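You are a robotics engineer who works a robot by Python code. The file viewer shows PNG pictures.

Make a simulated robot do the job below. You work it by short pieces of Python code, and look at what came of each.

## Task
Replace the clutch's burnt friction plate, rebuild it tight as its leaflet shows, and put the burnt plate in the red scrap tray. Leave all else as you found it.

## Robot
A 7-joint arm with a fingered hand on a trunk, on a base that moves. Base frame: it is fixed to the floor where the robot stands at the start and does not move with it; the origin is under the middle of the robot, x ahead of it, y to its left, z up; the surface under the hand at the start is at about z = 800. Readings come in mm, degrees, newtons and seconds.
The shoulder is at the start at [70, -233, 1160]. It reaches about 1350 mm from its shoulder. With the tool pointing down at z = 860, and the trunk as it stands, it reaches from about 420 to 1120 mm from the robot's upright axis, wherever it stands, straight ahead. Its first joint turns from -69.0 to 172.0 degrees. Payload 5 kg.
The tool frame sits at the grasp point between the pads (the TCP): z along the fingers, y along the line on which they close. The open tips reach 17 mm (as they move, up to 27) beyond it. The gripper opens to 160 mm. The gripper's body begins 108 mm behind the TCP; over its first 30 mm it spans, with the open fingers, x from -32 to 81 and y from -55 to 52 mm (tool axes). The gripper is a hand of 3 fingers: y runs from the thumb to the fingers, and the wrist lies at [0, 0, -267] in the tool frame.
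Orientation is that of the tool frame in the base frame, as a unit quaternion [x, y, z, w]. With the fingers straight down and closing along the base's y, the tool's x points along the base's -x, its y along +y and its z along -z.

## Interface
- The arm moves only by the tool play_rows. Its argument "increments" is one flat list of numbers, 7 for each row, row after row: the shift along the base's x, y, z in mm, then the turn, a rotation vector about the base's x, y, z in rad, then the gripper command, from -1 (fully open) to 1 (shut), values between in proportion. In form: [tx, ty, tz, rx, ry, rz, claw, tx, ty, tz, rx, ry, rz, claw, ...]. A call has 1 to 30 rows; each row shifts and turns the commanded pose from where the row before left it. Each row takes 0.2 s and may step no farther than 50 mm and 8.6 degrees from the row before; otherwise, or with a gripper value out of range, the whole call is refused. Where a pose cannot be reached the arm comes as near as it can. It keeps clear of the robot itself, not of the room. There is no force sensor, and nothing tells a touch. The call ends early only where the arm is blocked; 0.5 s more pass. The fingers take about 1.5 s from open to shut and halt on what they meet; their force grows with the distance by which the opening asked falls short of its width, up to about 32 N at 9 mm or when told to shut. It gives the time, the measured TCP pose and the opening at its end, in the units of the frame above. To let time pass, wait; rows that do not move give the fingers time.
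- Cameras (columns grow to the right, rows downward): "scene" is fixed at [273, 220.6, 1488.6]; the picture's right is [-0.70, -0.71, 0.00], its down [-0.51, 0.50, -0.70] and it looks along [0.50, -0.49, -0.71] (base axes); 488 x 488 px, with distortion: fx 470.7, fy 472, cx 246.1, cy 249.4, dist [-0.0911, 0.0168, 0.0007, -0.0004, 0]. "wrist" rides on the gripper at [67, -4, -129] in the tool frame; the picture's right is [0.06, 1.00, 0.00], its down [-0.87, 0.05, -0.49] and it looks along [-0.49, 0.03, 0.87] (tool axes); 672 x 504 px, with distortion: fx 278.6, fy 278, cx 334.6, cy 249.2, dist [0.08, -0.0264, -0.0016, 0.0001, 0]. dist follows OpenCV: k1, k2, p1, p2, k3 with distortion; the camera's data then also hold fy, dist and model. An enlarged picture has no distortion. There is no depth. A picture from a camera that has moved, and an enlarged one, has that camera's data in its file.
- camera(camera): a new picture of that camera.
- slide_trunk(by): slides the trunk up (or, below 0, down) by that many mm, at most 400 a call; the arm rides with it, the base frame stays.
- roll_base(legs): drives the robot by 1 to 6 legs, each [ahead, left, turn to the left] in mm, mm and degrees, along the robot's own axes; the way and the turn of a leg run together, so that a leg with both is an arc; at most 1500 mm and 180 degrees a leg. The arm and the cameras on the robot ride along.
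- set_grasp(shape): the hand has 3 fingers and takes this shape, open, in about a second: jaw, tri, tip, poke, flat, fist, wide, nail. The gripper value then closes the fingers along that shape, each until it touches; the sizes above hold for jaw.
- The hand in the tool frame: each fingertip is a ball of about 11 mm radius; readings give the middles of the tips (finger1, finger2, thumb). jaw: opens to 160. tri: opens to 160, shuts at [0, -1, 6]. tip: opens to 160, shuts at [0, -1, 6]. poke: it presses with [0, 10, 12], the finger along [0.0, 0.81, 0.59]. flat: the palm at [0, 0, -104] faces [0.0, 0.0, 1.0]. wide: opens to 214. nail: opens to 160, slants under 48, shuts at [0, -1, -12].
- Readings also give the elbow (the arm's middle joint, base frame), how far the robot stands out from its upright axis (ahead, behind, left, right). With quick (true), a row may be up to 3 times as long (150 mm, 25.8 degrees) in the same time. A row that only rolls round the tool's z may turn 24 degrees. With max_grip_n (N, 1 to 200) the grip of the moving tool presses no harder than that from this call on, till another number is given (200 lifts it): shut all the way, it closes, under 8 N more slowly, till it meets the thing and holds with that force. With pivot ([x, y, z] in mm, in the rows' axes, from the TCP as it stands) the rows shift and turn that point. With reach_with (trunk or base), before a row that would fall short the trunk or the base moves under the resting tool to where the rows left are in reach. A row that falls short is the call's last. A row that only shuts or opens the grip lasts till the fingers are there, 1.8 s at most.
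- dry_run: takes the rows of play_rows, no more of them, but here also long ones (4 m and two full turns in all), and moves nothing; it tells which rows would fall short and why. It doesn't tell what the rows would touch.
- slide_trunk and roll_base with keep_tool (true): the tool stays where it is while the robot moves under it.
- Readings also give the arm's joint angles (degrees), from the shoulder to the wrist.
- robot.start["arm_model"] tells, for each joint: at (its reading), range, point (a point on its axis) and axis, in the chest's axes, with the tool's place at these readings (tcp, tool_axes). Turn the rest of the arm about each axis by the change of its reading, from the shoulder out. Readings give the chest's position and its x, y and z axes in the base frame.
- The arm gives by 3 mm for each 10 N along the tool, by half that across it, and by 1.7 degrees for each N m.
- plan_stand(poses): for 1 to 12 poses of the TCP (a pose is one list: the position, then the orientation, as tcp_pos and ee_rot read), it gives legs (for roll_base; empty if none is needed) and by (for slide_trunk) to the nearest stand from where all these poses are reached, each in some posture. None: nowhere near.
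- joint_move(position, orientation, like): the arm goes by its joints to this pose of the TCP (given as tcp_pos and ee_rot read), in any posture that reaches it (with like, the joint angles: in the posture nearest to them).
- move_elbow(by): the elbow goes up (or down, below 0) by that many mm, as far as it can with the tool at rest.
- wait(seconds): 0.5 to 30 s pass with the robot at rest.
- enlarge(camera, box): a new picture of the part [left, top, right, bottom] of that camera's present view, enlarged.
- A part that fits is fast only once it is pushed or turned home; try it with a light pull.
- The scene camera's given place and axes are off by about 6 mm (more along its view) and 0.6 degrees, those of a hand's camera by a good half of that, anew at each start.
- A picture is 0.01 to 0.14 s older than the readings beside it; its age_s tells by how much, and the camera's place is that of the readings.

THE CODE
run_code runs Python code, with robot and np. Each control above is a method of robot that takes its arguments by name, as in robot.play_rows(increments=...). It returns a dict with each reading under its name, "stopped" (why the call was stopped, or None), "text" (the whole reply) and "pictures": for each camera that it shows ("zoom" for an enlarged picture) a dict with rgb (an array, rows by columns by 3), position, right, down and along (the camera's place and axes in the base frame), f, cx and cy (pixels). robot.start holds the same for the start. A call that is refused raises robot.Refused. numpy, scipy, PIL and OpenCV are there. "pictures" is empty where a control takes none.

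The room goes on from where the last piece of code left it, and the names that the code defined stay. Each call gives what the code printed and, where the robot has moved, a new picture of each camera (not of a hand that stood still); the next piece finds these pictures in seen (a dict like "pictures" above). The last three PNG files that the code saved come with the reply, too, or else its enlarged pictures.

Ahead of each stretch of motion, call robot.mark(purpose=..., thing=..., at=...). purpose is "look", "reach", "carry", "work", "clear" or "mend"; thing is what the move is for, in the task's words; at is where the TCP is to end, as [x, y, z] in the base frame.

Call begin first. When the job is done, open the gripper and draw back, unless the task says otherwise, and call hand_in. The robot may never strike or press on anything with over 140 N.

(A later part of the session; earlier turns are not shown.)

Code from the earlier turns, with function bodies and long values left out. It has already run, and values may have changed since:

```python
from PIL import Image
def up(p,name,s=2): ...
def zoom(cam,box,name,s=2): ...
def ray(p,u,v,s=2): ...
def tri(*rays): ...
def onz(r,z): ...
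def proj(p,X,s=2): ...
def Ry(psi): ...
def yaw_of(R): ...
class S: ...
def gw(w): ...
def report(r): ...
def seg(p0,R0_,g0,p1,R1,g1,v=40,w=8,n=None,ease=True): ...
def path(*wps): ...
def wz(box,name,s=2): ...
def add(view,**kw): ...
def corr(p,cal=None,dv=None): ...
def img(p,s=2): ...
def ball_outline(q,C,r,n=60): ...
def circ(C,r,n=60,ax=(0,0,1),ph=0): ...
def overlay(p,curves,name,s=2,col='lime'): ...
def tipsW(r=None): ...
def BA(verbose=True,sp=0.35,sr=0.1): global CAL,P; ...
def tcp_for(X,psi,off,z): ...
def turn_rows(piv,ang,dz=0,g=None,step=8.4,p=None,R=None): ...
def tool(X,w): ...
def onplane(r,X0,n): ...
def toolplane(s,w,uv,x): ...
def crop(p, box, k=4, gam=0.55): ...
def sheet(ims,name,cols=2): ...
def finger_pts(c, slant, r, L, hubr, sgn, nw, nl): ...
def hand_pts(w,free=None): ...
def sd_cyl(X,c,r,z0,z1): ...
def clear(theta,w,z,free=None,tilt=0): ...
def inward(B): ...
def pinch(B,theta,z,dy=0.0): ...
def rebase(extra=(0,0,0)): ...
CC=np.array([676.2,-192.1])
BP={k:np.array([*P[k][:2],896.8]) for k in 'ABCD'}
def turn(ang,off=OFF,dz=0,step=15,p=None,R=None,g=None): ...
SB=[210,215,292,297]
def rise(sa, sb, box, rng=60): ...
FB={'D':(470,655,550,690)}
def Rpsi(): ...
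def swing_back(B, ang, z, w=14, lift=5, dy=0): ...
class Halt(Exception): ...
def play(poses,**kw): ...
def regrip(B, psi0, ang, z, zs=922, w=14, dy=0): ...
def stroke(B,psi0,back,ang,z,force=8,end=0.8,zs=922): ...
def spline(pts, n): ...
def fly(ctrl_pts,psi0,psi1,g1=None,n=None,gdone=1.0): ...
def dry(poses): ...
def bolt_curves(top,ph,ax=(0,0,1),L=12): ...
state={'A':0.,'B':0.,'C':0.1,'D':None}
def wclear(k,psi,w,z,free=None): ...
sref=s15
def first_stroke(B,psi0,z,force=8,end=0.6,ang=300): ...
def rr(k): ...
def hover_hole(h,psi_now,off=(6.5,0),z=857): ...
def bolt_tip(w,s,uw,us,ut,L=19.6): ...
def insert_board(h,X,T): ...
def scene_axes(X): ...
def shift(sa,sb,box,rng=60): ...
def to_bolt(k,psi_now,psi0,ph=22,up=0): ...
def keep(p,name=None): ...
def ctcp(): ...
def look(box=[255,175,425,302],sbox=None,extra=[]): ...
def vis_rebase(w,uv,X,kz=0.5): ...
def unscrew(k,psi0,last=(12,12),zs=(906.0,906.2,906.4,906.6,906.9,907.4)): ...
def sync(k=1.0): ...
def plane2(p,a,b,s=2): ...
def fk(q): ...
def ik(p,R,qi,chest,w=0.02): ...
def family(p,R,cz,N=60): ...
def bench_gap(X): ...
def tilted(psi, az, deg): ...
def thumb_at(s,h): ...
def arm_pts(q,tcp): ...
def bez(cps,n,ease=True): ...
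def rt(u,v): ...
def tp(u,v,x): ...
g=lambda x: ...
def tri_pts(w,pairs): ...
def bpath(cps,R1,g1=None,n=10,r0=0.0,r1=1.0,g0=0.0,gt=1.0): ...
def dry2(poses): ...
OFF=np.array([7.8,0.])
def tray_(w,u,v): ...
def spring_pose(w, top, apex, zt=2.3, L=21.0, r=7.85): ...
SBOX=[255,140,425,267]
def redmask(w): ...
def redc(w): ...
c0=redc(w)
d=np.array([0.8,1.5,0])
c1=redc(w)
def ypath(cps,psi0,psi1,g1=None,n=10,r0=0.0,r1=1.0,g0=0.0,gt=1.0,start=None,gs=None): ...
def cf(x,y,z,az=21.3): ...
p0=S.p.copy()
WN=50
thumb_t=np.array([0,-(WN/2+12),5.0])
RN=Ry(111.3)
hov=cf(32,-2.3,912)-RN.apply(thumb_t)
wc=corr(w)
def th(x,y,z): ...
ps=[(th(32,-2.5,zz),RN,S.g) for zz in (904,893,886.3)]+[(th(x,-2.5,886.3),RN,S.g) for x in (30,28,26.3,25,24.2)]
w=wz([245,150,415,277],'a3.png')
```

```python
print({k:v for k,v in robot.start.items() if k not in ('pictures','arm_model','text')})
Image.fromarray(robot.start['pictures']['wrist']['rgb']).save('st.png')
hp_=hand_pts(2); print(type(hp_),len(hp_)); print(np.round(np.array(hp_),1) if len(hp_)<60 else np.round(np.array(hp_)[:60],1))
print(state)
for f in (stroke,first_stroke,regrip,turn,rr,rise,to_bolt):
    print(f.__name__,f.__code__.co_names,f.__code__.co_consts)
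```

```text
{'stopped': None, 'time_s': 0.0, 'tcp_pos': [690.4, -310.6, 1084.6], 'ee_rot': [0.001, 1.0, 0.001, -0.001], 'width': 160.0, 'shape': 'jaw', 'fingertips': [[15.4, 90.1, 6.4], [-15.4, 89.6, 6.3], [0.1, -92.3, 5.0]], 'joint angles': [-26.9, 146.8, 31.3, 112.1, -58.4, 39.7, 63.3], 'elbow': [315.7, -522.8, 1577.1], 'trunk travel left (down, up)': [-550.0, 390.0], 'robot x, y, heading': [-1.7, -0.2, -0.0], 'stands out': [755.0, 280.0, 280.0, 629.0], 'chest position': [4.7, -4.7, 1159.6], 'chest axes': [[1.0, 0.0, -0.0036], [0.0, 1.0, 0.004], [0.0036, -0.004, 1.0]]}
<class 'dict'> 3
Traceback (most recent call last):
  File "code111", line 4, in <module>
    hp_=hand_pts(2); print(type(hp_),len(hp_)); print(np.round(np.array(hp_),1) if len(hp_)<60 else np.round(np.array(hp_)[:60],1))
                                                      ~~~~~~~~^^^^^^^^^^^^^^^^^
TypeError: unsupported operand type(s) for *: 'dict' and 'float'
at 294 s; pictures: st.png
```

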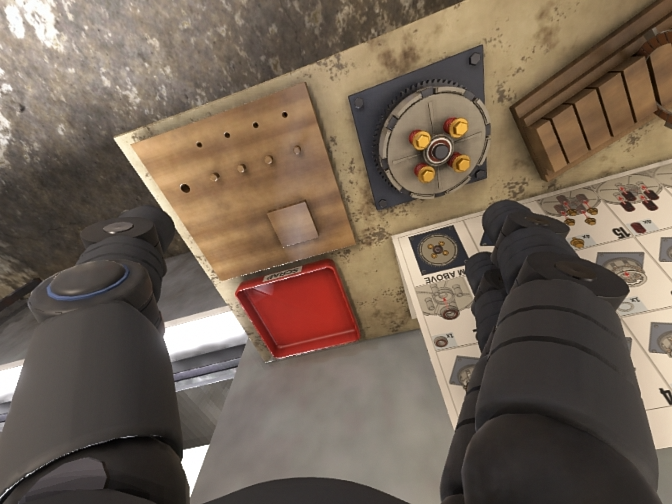

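```python
for k,v in hp_.items(): print(k,[ (np.round(a[0],1).tolist(),a[1]) if isinstance(a,tuple) else np.round(a,1).tolist() for a in v][:14])
print(state)
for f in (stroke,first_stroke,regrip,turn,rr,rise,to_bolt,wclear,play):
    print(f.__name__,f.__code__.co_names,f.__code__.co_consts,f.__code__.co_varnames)
import dis
dis.dis(stroke)
```

```text
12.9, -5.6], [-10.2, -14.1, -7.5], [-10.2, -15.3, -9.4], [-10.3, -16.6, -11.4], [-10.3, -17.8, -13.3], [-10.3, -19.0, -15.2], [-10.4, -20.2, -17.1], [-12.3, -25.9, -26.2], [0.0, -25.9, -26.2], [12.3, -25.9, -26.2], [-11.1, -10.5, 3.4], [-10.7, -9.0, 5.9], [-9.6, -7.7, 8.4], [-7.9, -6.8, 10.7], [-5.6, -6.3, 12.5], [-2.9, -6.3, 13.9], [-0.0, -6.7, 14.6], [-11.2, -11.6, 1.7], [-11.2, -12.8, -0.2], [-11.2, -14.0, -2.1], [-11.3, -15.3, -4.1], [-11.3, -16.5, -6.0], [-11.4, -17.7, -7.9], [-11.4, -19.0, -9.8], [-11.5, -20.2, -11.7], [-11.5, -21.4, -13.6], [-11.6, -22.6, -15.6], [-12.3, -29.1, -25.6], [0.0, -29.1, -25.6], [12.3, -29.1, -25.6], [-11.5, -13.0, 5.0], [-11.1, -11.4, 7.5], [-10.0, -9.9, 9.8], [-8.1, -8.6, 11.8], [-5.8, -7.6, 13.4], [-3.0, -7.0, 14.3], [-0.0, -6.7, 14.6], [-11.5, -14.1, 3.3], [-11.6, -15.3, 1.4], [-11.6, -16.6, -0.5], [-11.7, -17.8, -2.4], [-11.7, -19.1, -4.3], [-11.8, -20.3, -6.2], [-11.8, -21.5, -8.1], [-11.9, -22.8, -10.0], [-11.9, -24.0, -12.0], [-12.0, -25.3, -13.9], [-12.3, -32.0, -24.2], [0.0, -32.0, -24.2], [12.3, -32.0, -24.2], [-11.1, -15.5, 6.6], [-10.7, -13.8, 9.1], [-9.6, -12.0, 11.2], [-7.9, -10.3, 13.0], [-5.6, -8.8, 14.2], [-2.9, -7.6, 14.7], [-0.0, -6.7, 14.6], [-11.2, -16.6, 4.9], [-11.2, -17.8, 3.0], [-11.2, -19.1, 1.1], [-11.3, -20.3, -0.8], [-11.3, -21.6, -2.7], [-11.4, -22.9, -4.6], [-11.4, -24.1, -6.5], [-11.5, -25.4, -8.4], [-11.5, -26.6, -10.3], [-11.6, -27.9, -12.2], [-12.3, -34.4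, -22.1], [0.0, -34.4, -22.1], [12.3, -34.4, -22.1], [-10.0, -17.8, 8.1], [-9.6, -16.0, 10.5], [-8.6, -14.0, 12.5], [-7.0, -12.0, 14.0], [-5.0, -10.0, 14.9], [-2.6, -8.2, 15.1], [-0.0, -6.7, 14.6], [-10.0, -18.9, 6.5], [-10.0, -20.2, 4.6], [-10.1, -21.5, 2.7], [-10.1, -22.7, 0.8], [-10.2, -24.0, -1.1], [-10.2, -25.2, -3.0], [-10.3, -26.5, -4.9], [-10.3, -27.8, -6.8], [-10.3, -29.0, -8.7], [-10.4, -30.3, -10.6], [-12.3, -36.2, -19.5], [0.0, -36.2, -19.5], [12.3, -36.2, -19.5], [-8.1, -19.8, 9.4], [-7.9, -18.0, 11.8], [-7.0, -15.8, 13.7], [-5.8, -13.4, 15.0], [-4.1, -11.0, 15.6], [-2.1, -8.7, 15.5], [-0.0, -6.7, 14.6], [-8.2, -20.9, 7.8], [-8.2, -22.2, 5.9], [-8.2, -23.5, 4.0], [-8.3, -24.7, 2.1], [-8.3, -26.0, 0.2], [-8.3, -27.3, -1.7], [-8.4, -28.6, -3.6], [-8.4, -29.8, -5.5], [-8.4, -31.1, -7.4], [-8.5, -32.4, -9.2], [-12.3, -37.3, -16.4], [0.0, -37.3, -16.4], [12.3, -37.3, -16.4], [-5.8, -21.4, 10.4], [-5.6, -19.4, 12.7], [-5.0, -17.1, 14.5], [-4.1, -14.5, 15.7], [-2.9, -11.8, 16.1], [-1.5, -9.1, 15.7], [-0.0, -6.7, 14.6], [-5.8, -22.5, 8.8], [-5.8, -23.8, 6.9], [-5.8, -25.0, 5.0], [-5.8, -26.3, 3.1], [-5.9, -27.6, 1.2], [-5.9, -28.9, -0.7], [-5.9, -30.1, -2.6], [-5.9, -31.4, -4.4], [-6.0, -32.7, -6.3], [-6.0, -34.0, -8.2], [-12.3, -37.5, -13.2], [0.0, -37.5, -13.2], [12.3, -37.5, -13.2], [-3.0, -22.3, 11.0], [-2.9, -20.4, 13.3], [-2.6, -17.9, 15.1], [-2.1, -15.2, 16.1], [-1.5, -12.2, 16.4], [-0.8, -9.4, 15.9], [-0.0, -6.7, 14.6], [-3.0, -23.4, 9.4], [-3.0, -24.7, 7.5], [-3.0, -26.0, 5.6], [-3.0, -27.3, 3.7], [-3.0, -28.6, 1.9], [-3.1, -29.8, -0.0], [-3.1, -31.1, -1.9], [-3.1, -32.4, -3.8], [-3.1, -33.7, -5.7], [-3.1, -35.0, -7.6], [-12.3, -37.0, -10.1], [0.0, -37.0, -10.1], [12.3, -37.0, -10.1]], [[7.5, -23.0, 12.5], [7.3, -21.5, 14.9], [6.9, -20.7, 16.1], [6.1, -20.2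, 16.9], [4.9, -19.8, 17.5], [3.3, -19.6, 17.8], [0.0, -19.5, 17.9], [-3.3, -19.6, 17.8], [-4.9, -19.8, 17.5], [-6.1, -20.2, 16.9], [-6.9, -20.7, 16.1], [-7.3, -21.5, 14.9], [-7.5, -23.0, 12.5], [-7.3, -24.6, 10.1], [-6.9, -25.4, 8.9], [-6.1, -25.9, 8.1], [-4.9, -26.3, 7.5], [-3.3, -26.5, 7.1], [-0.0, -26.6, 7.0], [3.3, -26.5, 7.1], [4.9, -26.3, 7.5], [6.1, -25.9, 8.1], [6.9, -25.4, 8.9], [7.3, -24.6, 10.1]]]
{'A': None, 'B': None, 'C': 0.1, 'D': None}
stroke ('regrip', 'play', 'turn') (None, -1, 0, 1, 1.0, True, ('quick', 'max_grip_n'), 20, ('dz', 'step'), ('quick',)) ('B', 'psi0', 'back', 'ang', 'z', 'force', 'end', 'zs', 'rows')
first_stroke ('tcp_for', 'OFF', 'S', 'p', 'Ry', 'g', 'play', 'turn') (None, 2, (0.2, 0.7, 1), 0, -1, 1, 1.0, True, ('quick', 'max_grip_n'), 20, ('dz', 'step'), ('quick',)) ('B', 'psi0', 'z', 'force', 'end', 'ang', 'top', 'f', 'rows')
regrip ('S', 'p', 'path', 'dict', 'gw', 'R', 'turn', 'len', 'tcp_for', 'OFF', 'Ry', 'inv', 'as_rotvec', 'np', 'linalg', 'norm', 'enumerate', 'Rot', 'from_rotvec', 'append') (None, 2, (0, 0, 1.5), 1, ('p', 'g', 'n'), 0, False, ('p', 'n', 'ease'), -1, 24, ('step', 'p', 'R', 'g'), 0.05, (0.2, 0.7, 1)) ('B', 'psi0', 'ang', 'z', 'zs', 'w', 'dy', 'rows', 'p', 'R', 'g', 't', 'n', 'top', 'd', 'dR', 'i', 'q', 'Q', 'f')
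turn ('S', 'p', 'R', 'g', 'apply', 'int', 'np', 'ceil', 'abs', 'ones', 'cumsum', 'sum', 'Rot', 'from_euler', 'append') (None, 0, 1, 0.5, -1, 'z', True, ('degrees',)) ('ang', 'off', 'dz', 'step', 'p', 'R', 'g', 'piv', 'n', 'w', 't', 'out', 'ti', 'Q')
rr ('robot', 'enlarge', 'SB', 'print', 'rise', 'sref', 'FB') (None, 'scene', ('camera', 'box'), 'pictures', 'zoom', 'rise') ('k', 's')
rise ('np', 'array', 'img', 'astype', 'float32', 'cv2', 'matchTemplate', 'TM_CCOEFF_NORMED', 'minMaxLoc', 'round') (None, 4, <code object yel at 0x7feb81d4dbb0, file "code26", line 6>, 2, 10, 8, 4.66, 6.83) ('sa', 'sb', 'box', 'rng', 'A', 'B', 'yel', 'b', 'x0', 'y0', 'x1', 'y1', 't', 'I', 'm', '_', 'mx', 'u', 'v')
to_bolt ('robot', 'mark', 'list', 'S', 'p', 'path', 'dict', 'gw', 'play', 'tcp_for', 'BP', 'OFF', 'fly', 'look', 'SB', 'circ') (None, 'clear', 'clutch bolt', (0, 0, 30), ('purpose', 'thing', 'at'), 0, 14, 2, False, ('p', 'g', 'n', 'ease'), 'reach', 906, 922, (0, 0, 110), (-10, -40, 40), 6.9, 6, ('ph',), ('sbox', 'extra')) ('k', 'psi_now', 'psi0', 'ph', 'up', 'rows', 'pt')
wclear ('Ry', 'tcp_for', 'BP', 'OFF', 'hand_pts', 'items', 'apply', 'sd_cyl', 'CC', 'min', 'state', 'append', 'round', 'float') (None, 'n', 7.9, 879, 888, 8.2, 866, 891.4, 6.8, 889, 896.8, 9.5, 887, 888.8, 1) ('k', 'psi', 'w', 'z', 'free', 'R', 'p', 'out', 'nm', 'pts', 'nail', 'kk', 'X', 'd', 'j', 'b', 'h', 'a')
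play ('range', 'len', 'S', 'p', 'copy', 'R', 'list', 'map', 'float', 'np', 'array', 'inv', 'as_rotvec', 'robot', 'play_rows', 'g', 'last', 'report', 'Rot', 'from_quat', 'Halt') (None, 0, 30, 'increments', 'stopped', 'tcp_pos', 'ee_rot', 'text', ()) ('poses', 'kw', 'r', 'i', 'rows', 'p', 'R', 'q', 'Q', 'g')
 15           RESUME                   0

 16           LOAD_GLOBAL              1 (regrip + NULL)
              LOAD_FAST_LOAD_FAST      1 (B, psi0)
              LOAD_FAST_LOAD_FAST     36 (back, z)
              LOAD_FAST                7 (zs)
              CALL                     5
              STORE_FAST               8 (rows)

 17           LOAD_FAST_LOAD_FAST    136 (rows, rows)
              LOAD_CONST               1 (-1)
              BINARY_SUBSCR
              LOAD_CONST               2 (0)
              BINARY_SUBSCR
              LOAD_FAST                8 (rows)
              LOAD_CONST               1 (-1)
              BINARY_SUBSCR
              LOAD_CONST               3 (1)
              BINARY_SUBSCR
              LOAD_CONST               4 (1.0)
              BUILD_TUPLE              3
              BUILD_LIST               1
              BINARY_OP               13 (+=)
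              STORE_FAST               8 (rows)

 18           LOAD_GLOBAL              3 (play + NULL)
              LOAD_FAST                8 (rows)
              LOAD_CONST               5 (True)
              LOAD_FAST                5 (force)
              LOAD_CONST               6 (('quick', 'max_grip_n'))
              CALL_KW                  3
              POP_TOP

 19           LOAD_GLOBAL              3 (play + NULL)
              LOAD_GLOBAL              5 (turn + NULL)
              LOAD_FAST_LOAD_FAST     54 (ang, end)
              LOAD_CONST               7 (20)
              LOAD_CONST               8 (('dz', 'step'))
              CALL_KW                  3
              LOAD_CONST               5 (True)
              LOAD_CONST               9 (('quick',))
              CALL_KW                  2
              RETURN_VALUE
at 294 s; pictures: none, as the robot has not moved
```

```python
print(FB,SB)
zc=zoom('scene',[222,232,274,284],'sc1.png')
wc=corr(w)
cs=[onz(ray(wc,*uv),897)-BP['C'] for uv in [(180,958),(277,1000),(90,978)]]
print([ (round(np.degrees(np.arctan2(c[1],c[0]))%60,1),round(np.hypot(c[0],c[1]),1)) for c in cs])
PS0=-68.0
robot.mark(purpose='reach',thing='clutch bolt',at=[float(x) for x in np.round(tcp_for(BP['C'],PS0,OFF,907),1)])
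p0=S.p.copy(); back=RN.apply([0,-2,0])
ps=[(p0+back+[0,0,3],RN,S.g),(p0+back+[0,0,16],RN,S.g),(p0+back+[0,0,31],RN,S.g)]
hv=tcp_for(BP['C'],PS0,OFF,922)
ps+=ypath([hv+[0,0,4],hv],111.3,PS0,gw(14),n=9,gt=0.6,start=ps[-1][0])
r=play(ps,quick=True)
w=wz([255,140,425,267],'a3.png'); print(ctcp(),S.p)
overlay(w,[circ(np.r_[BP['C'][:2],897],6.9,6,ph=2)],'a3.png')
```

```text
{'D': (470, 655, 550, 690), 'A': (345, 405, 430, 440), 'B': (575, 480, 660, 515), 'C': (235, 570, 320, 605)} [210, 215, 292, 297]
[(np.float64(33.9), np.float64(4.9)), (np.float64(33.4), np.float64(7.9)), (np.float64(50.7), np.float64(5.3))]
t 297.4 tcp [687.7, -173.0, 921.8] err [-2.32  1.71 -0.2 ] rot err [-0.13  0.22 -0.24] w 14.0 stop None
   tips [[15.0, 17.6, 6.1], [-15.4, 16.5, 5.5], [0.0, -18.6, 5.4]] j [122.5, 35.7, -118.6, 115.6, -71.4, 19.6, 144.9]
cam tcp [ 688.91 -174.21  922.77] err [-1.11  0.51  0.77]
[ 688.91 -174.21  922.77] [ 690.02 -174.71  922.  ]
at 297 s; pictures: scene, wrist, sc1.png, a3.png
```

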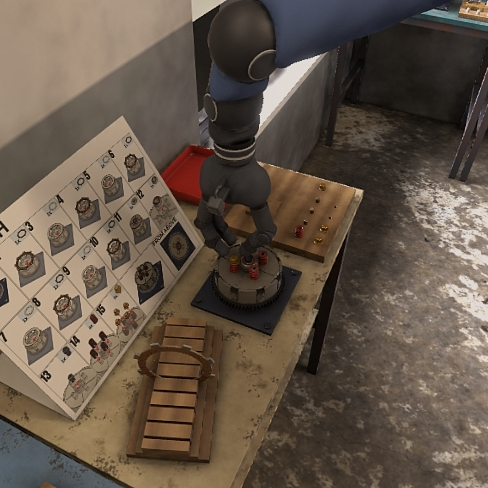

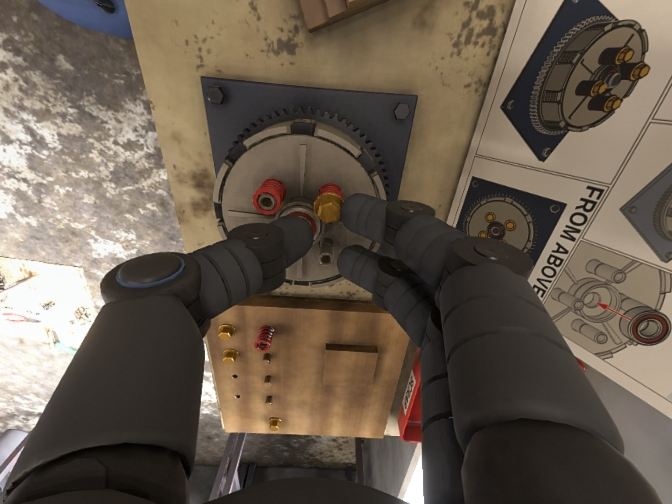

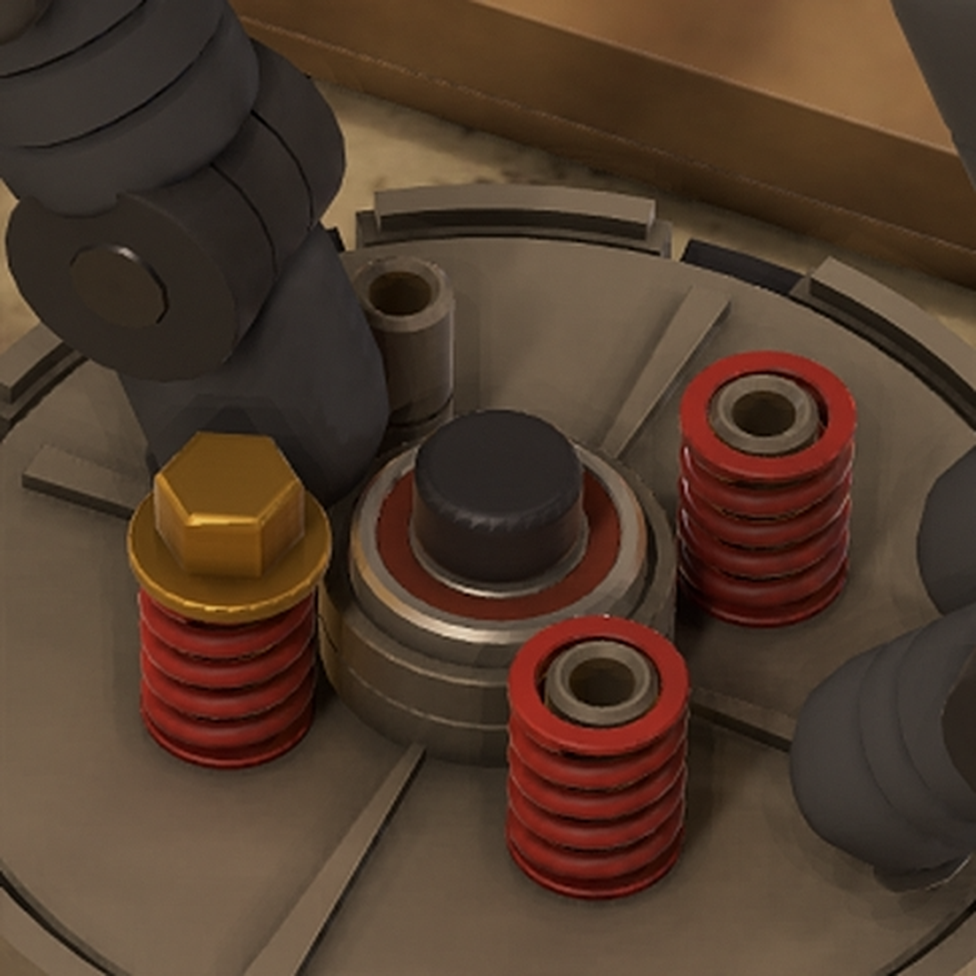

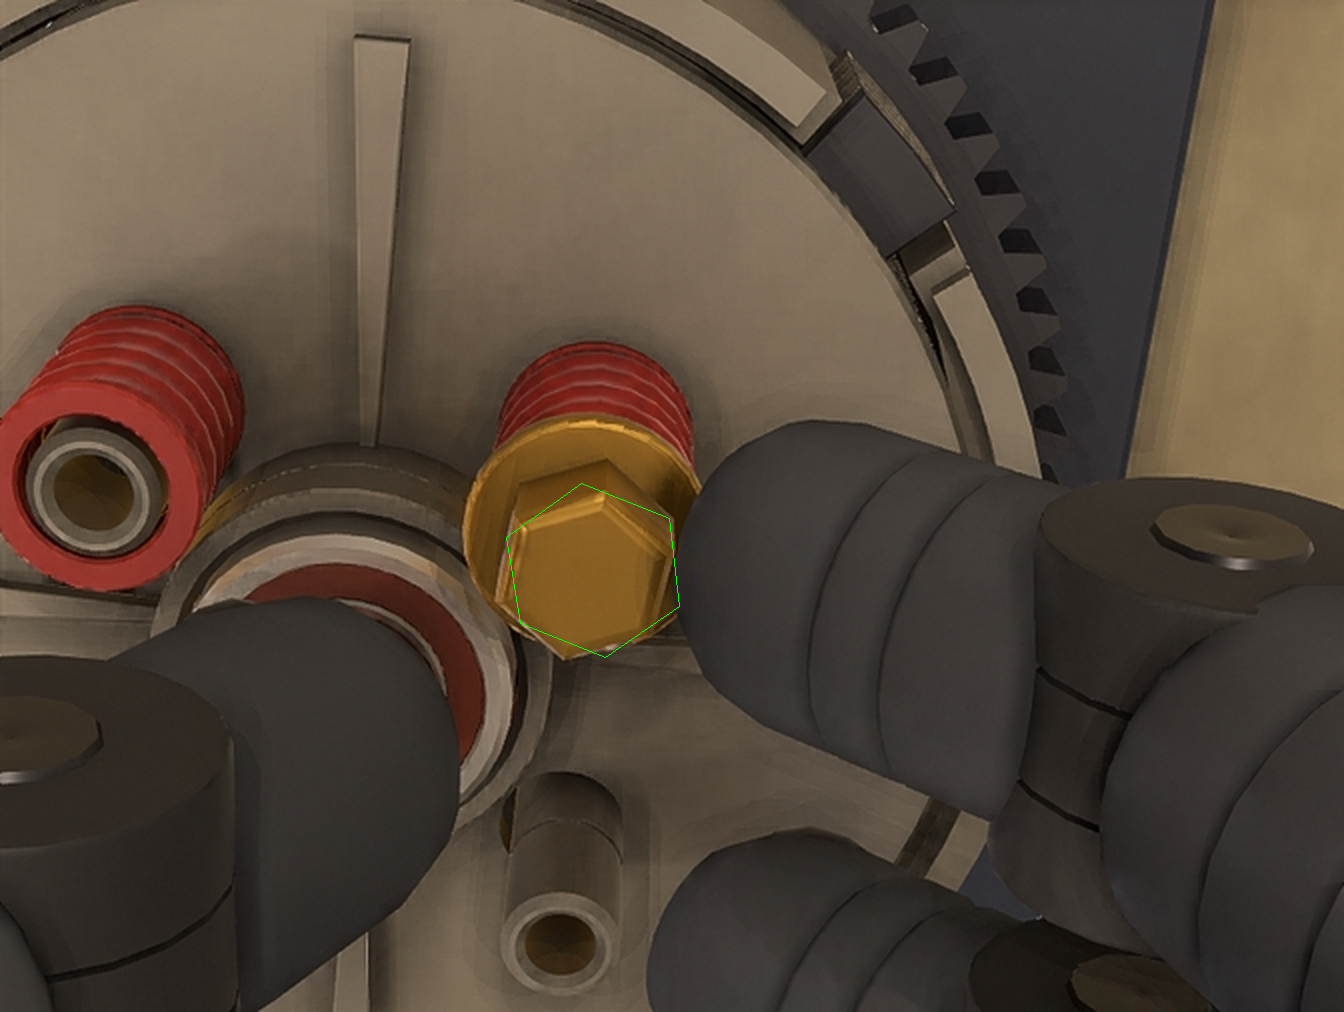

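```python
def pivot_rows(X,psi0,psi1,z0,z1,g,step=20,off=OFF):
    ang=psi1-psi0; n=int(np.ceil(abs(ang)/step))+1
    wts=np.ones(n); wts[0]=wts[-1]=0.5; t=np.cumsum(wts)/wts.sum()
    return [(tcp_for(X,psi0+ang*ti,off,z0+(z1-z0)*ti),Ry(psi0+ang*ti),g) for ti in t]
def rebase(k=0.7):
    p=keep(robot.camera(camera='wrist')['pictures']['wrist']); e=p['tcp']-S.p
    S.p=S.p+k*e; return np.round(e,1)
def stroke2(X,psi0,ang,z,dz,force=8,zs=922,nxt=None,wo=14,release=True):
    e=rebase()
    R0=Ry(psi0); g=gw(wo); z0=S.p[2]
    rows=[(tcp_for(X,psi0,OFF,z0+(z-z0)*f),R0,g) for f in (0.25,0.75,1)]+[(tcp_for(X,psi0,OFF,z),R0,1.0)]
    rows+=pivot_rows(X,psi0,psi0+ang,z,z+dz,1.0)
    if release:
        R1=Ry(psi0+ang)
        rows+=[(tcp_for(X,psi0+ang,OFF,z+dz),R1,1.0),(tcp_for(X,psi0+ang,OFF,z+dz+1.5),R1,g),(tcp_for(X,psi0+ang,OFF,(z+dz+zs)/2+2),R1,g),(tcp_for(X,psi0+ang,OFF,zs),R1,g)]
    print('rebase',e,'rows',len(rows))
    play(rows,quick=True,max_grip_n=force)
    if release and nxt is not None:
        play(pivot_rows(X,psi0+ang,nxt,zs,zs,g,step=23.5),quick=True)
robot.mark(purpose='work',thing='clutch bolt',at=[float(x) for x in np.round(tcp_for(BP['C'],PS0+300,OFF,907.5),1)])
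stroke2(BP['C'],PS0,300,907,0.5,nxt=PS0)
rr('C')
w=wz([255,140,425,267],'a3.png'); print(ctcp(),S.p)
overlay(w,[circ(np.r_[BP['C'][:2],897.7],6.9,6,ph=22)],'a3.png')
zc=zoom('scene',[222,232,274,284],'sc1.png')
```

```text
rebase [-1.1  0.5  0.8] rows 24
t 303.5 tcp [681.4, -172.2, 921.3] err [-0.9   1.43 -0.7 ] rot err [-0.1  -0.05 -0.05] w 13.2 stop None
   tips [[15.2, 18.2, 5.8], [-15.4, 16.5, 5.5], [0.6, -18.4, 5.6]] j [132.5, 30.2, -133.8, 117.8, -56.7, 22.8, -151.5]
t 307.0 tcp [690.0, -172.4, 921.5] err [-0.02  2.31 -0.5 ] rot err [-0.1   0.06 -0.4 ] w 14.0 stop None
   tips [[15.2, 18.2, 5.8], [-15.4, 16.5, 5.5], [-0.4, -19.1, 4.1]] j [120.9, 36.3, -116.6, 115.4, -73.1, 18.8, 144.7]
C rise (0.64, 0.07, 0.97)
cam tcp [ 690.91 -173.72  921.85] err [ 0.89  0.99 -0.15]
[ 690.91 -173.72  921.85] [ 690.02 -174.71  922.  ]
at 307 s; pictures: scene, wrist, a3.png, sc1.png
```

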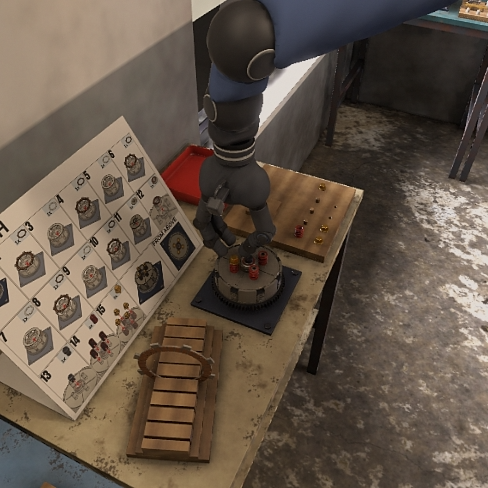

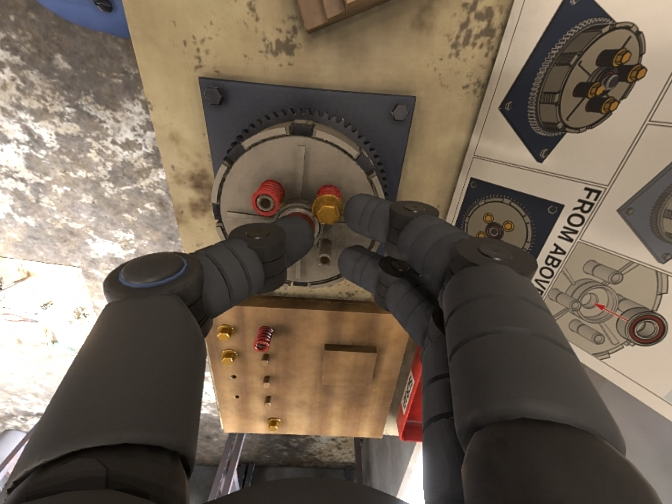

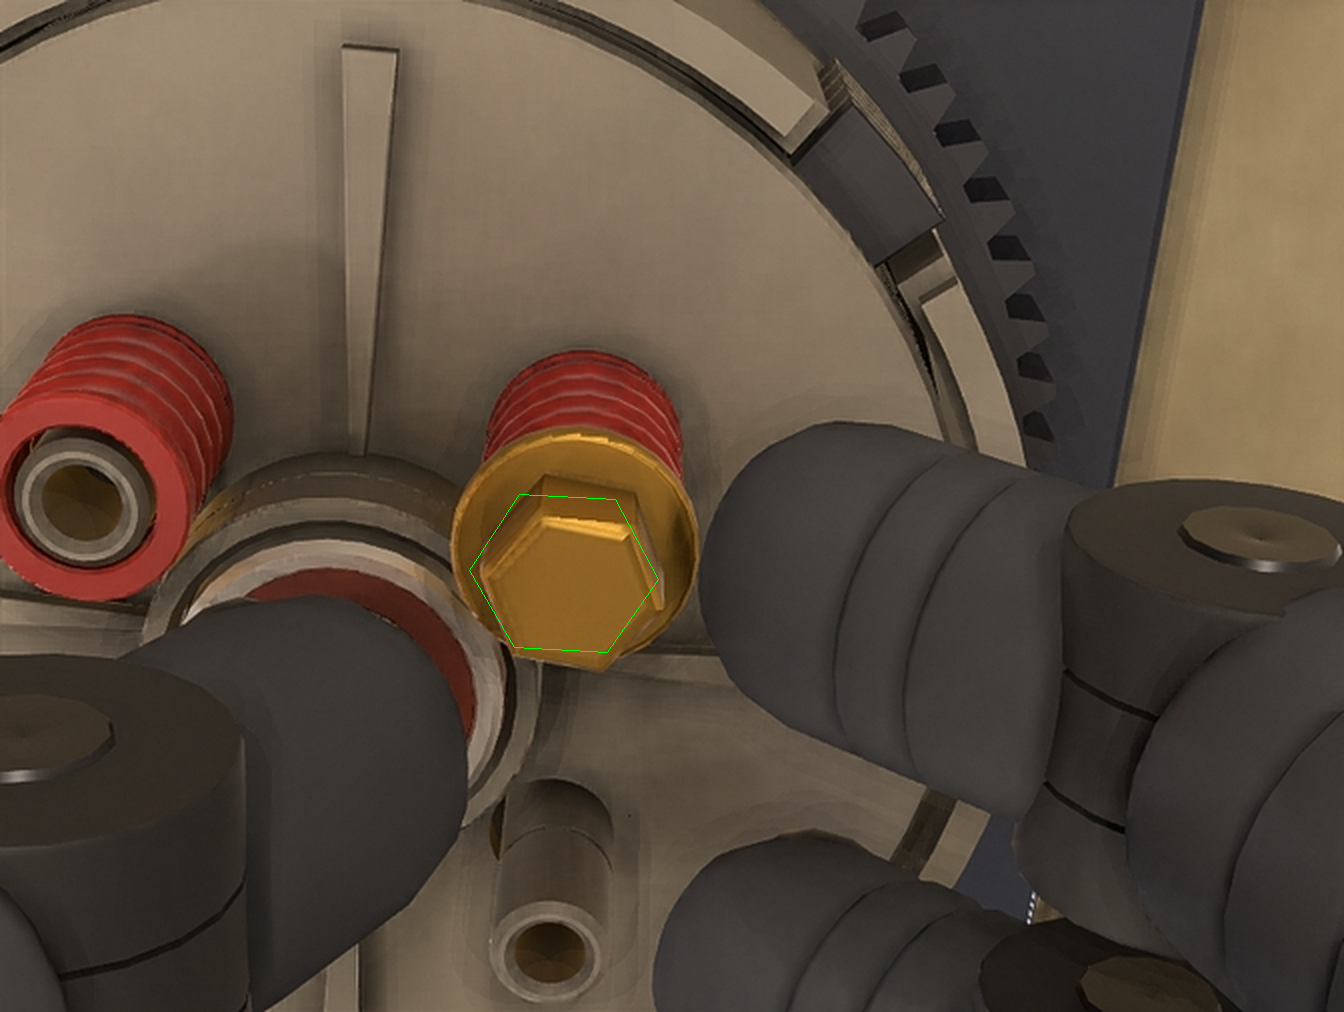

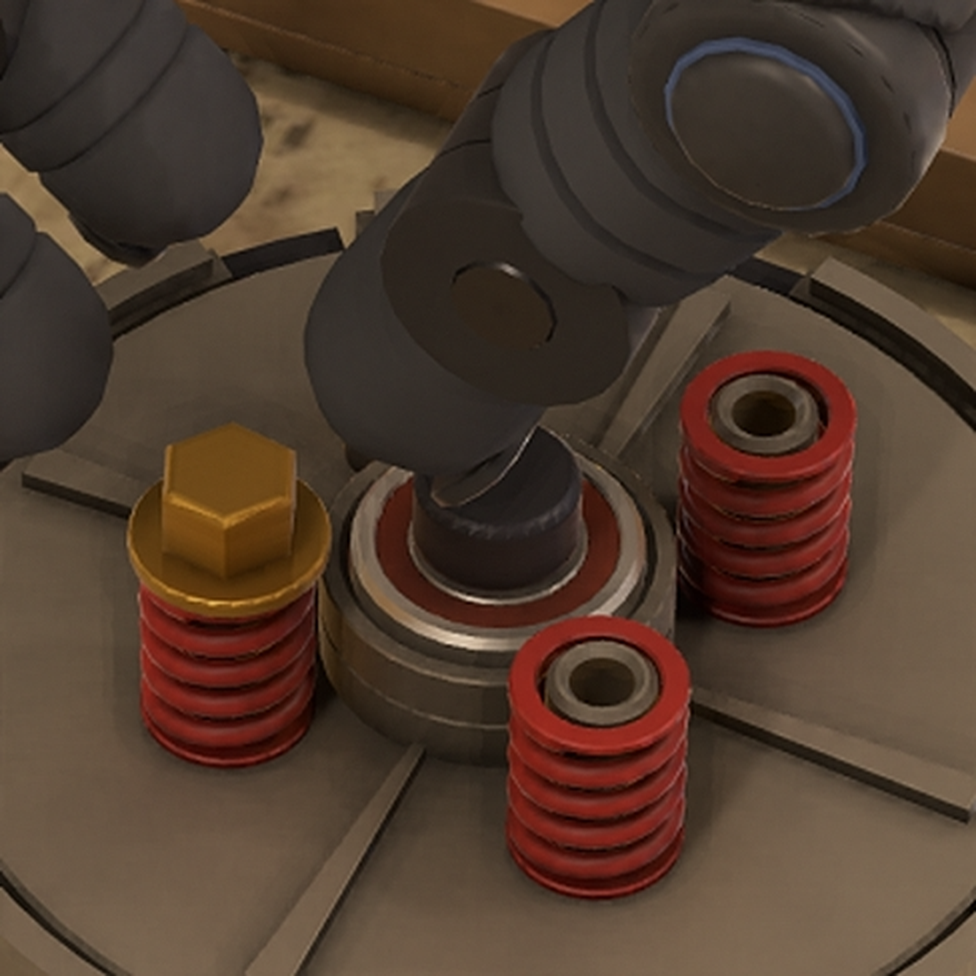

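```python
def bearing_patch():
    p=robot.enlarge(camera='scene',box=[222,232,274,284])['pictures']['zoom']['rgb'].astype(float)
    return p[285:330,180:255]
bp0=bearing_patch()
def rise_of(k):
    s=robot.enlarge(camera='scene',box=SB)['pictures']['zoom']; return rise(sref,s,FB[k])
for z_ in (907,907,907.3,907.8):
    stroke2(BP['C'],PS0,300,z_,0.6,nxt=PS0)
    d=np.abs(bearing_patch()-bp0).mean(); print('RISE',rise_of('C'),'bearing diff',round(d,1))
    if d>9: break
w=wz([255,140,425,267],'a3.png'); print(ctcp(),S.p)
overlay(w,[circ(np.r_[BP['C'][:2],901],6.9,6,ph=22)],'a3.png')
zc=zoom('scene',[222,232,274,284],'sc1.png')
```

```text
rebase [ 0.9  1.  -0.2] rows 24
t 312.6 tcp [681.9, -173.3, 921.5] err [-0.4   0.33 -0.5 ] rot err [ 0.26 -0.   -0.3 ] w 13.9 stop None
   tips [[14.7, 17.3, 6.8], [-14.9, 15.9, 5.4], [-0.4, -19.1, 4.1]] j [130.4, 31.9, -130.6, 117.6, -59.9, 22.0, -152.1]
t 316.1 tcp [687.8, -175.4, 920.4] err [-2.22 -0.69 -1.6 ] rot err [ 0.   0.  -0.4] w 14.0 stop None
   tips [[14.7, 17.3, 6.8], [-14.5, 17.5, 6.1], [-0.4, -19.1, 4.1]] j [120.5, 36.5, -116.5, 115.5, -73.2, 18.4, 144.6]
RISE (1.61, -0.15, 0.96) bearing diff 1.2
rebase [-0.7  1.1 -0.9] rows 24
t 321.8 tcp [681.7, -174.1, 921.3] err [-0.6  -0.47 -0.7 ] rot err [ 0.26  0.25 -0.2 ] w 13.9 stop None
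   tips [[15.6, 17.6, 6.0], [-14.7, 15.2, 6.3], [0.2, -18.3, 3.8]] j [130.2, 32.1, -130.3, 117.5, -60.2, 22.1, -152.3]
t 325.3 tcp [689.0, -175.3, 920.3] err [-1.02 -0.59 -1.7 ] rot err [-0.13  0.22 -0.4 ] w 14.2 stop None
   tips [[15.6, 17.6, 6.0], [-14.9, 17.8, 5.8], [-0.3, -18.8, 4.6]] j [120.4, 36.7, -116.3, 115.5, -73.4, 18.5, 144.4]
RISE (2.47, -0.15, 0.94) bearing diff 1.4
rebase [-2.3 -0.4 -1.4] rows 24
t 331.4 tcp [683.6, -172.2, 920.6] err [ 1.3   1.43 -1.4 ] rot err [ 0.11  0.31 -0.41] w 13.1 stop None
   tips [[15.1, 18.1, 7.3], [-14.6, 15.6, 6.2], [0.7, -17.8, 5.0]] j [130.1, 31.8, -130.1, 117.1, -60.5, 22.4, -152.3]
t 335.0 tcp [691.2, -172.9, 921.3] err [ 1.18  1.81 -0.7 ] rot err [ 0.13  0.19 -0.4 ] w 13.6 stop None
   tips [[15.1, 18.1, 7.3], [-14.3, 16.8, 5.5], [0.0, -19.4, 5.2]] j [120.3, 36.6, -116.0, 115.0, -73.5, 18.6, 144.2]
RISE (3.22, -0.15, 0.95) bearing diff 1.5
rebase [ 1.6 -0.2 -0.6] rows 24
t 341.0 tcp [681.6, -171.1, 921.4] err [-0.7   2.53 -0.6 ] rot err [ 0.1   0.05 -0.3 ] w 14.8 stop None
   tips [[15.2, 16.9, 5.7], [-14.9, 15.9, 4.4], [0.1, -17.9, 4.5]] j [133.6, 29.4, -135.3, 117.7, -55.1, 23.5, -151.0]
t 344.5 tcp [689.5, -173.4, 920.6] err [-0.52  1.31 -1.4 ] rot err [-0.1   0.06 -0.4 ] w 14.2 stop None
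   tips [[15.0, 17.1, 5.8], [-15.3, 17.4, 5.9], [0.1, -19.1, 4.9]] j [121.4, 36.1, -117.6, 115.4, -72.2, 19.0, 144.7]
RISE (4.08, -0.15, 0.95) bearing diff 1.5
cam tcp [ 690.8  -174.53  921.23] err [ 0.78  0.18 -0.77]
[ 690.8  -174.53  921.23] [ 690.02 -174.71  922.  ]
at 344 s; pictures: scene, wrist, a3.png, sc1.png
```

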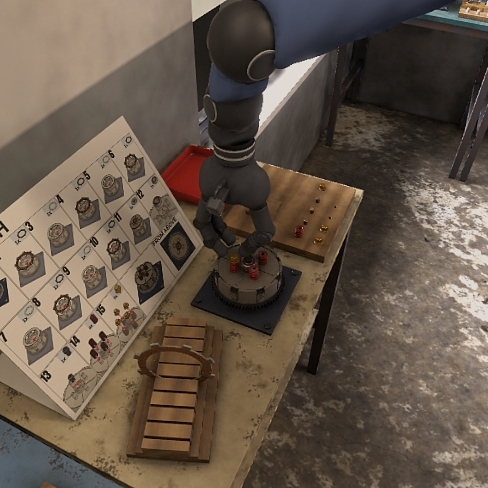

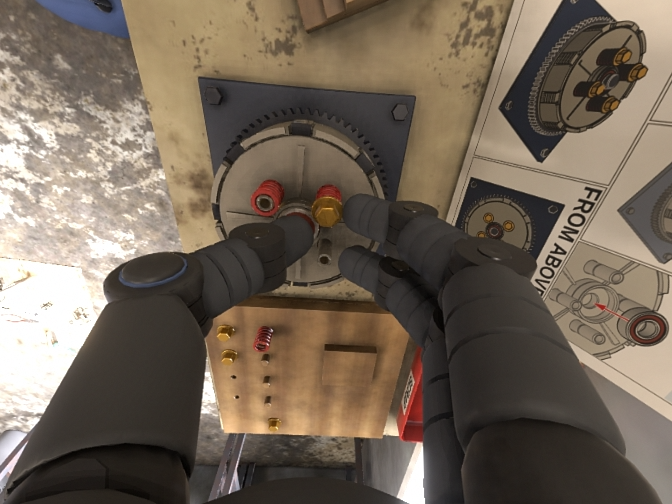

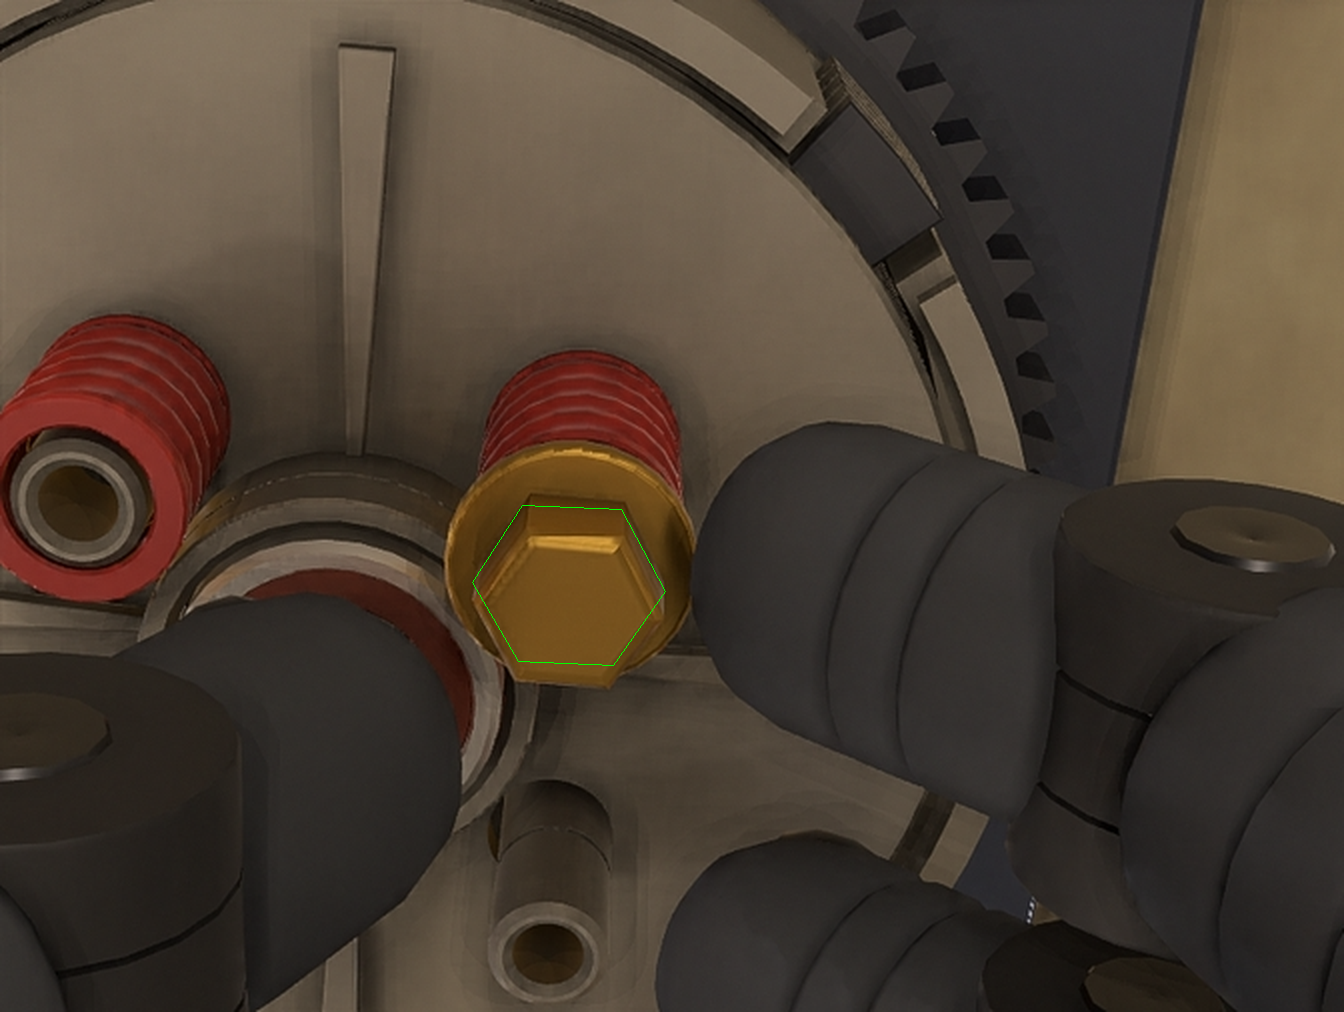

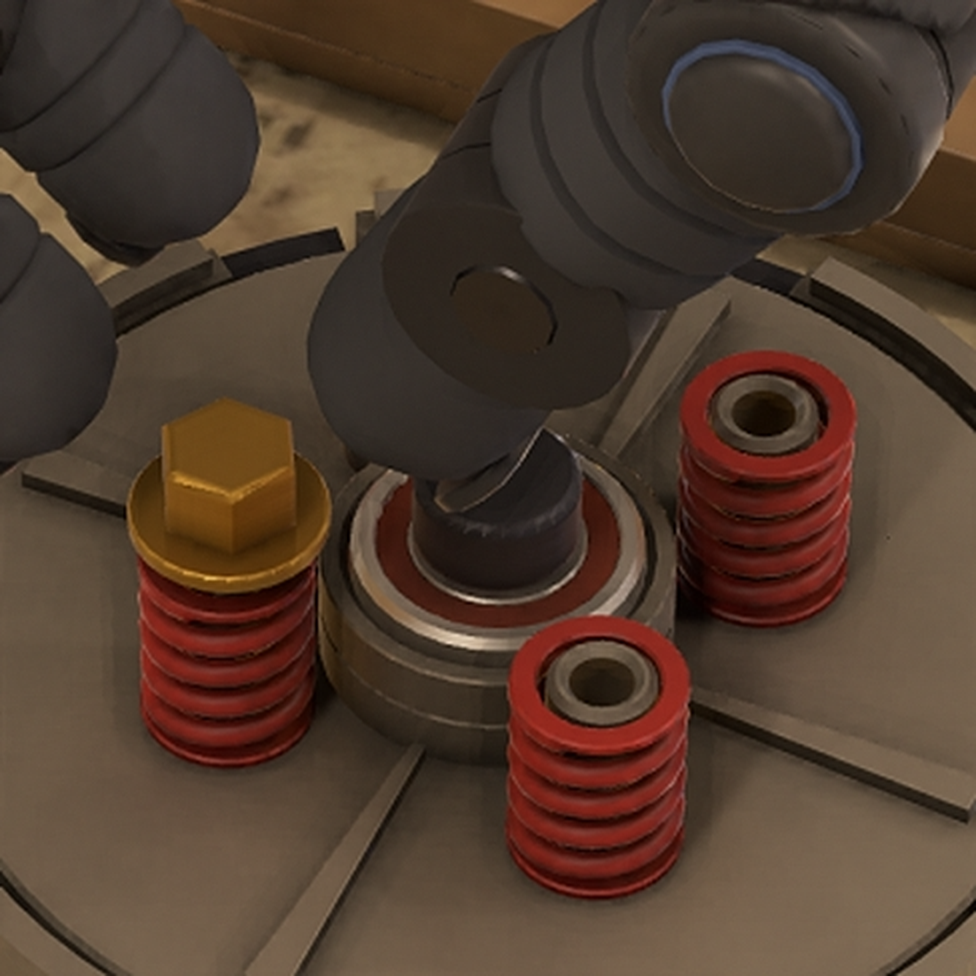

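```python
PS1=-74
XC=BP['C']-1.0*Ry(PS0).apply([1,0,0])*0
e=rebase(); print(e)
g=gw(14); z0=S.p[2]
rows=[(tcp_for(XC,PS0+(PS1-PS0)*f,OFF,z0+(907.8-z0)*f),Ry(PS0+(PS1-PS0)*f),g) for f in (0.25,0.75,1)]+[(tcp_for(XC,PS1,OFF,907.8),Ry(PS1),1.0)]
rows+=pivot_rows(XC,PS1,260,907.8,908.8,1.0)
rows+=[(tcp_for(XC,260,OFF,zz),Ry(260),1.0) for zz in (909.5,911,912.5)]
r=play(rows,quick=True,max_grip_n=6)
print('RISE',rise_of('C'))
w=wz([255,140,425,267],'a3.png'); print(ctcp(),S.p)
zc=zoom('scene',[215,222,280,287],'sc1.png')
```

```text
[ 0.8  0.2 -0.8]
t 349.8 tcp [684.9, -171.8, 909.0] err [-0.84  3.36 -3.5 ] rot err [ 0.01  0.16 -3.97] w 4.6 stop None
   tips [[15.7, 12.1, 6.4], [-14.7, 6.7, 4.3], [0.3, -14.1, 3.1]] j [138.6, 22.6, -146.4, 118.1, -42.3, 25.1, -172.3]
RISE (4.94, -0.59, 0.58)
cam tcp [ 685.   -170.89  909.83] err [-0.75  4.27 -2.67]
[ 685.   -170.89  909.83] [ 685.74 -175.16  912.5 ]
at 350 s; pictures: scene, wrist, a3.png, sc1.png
```

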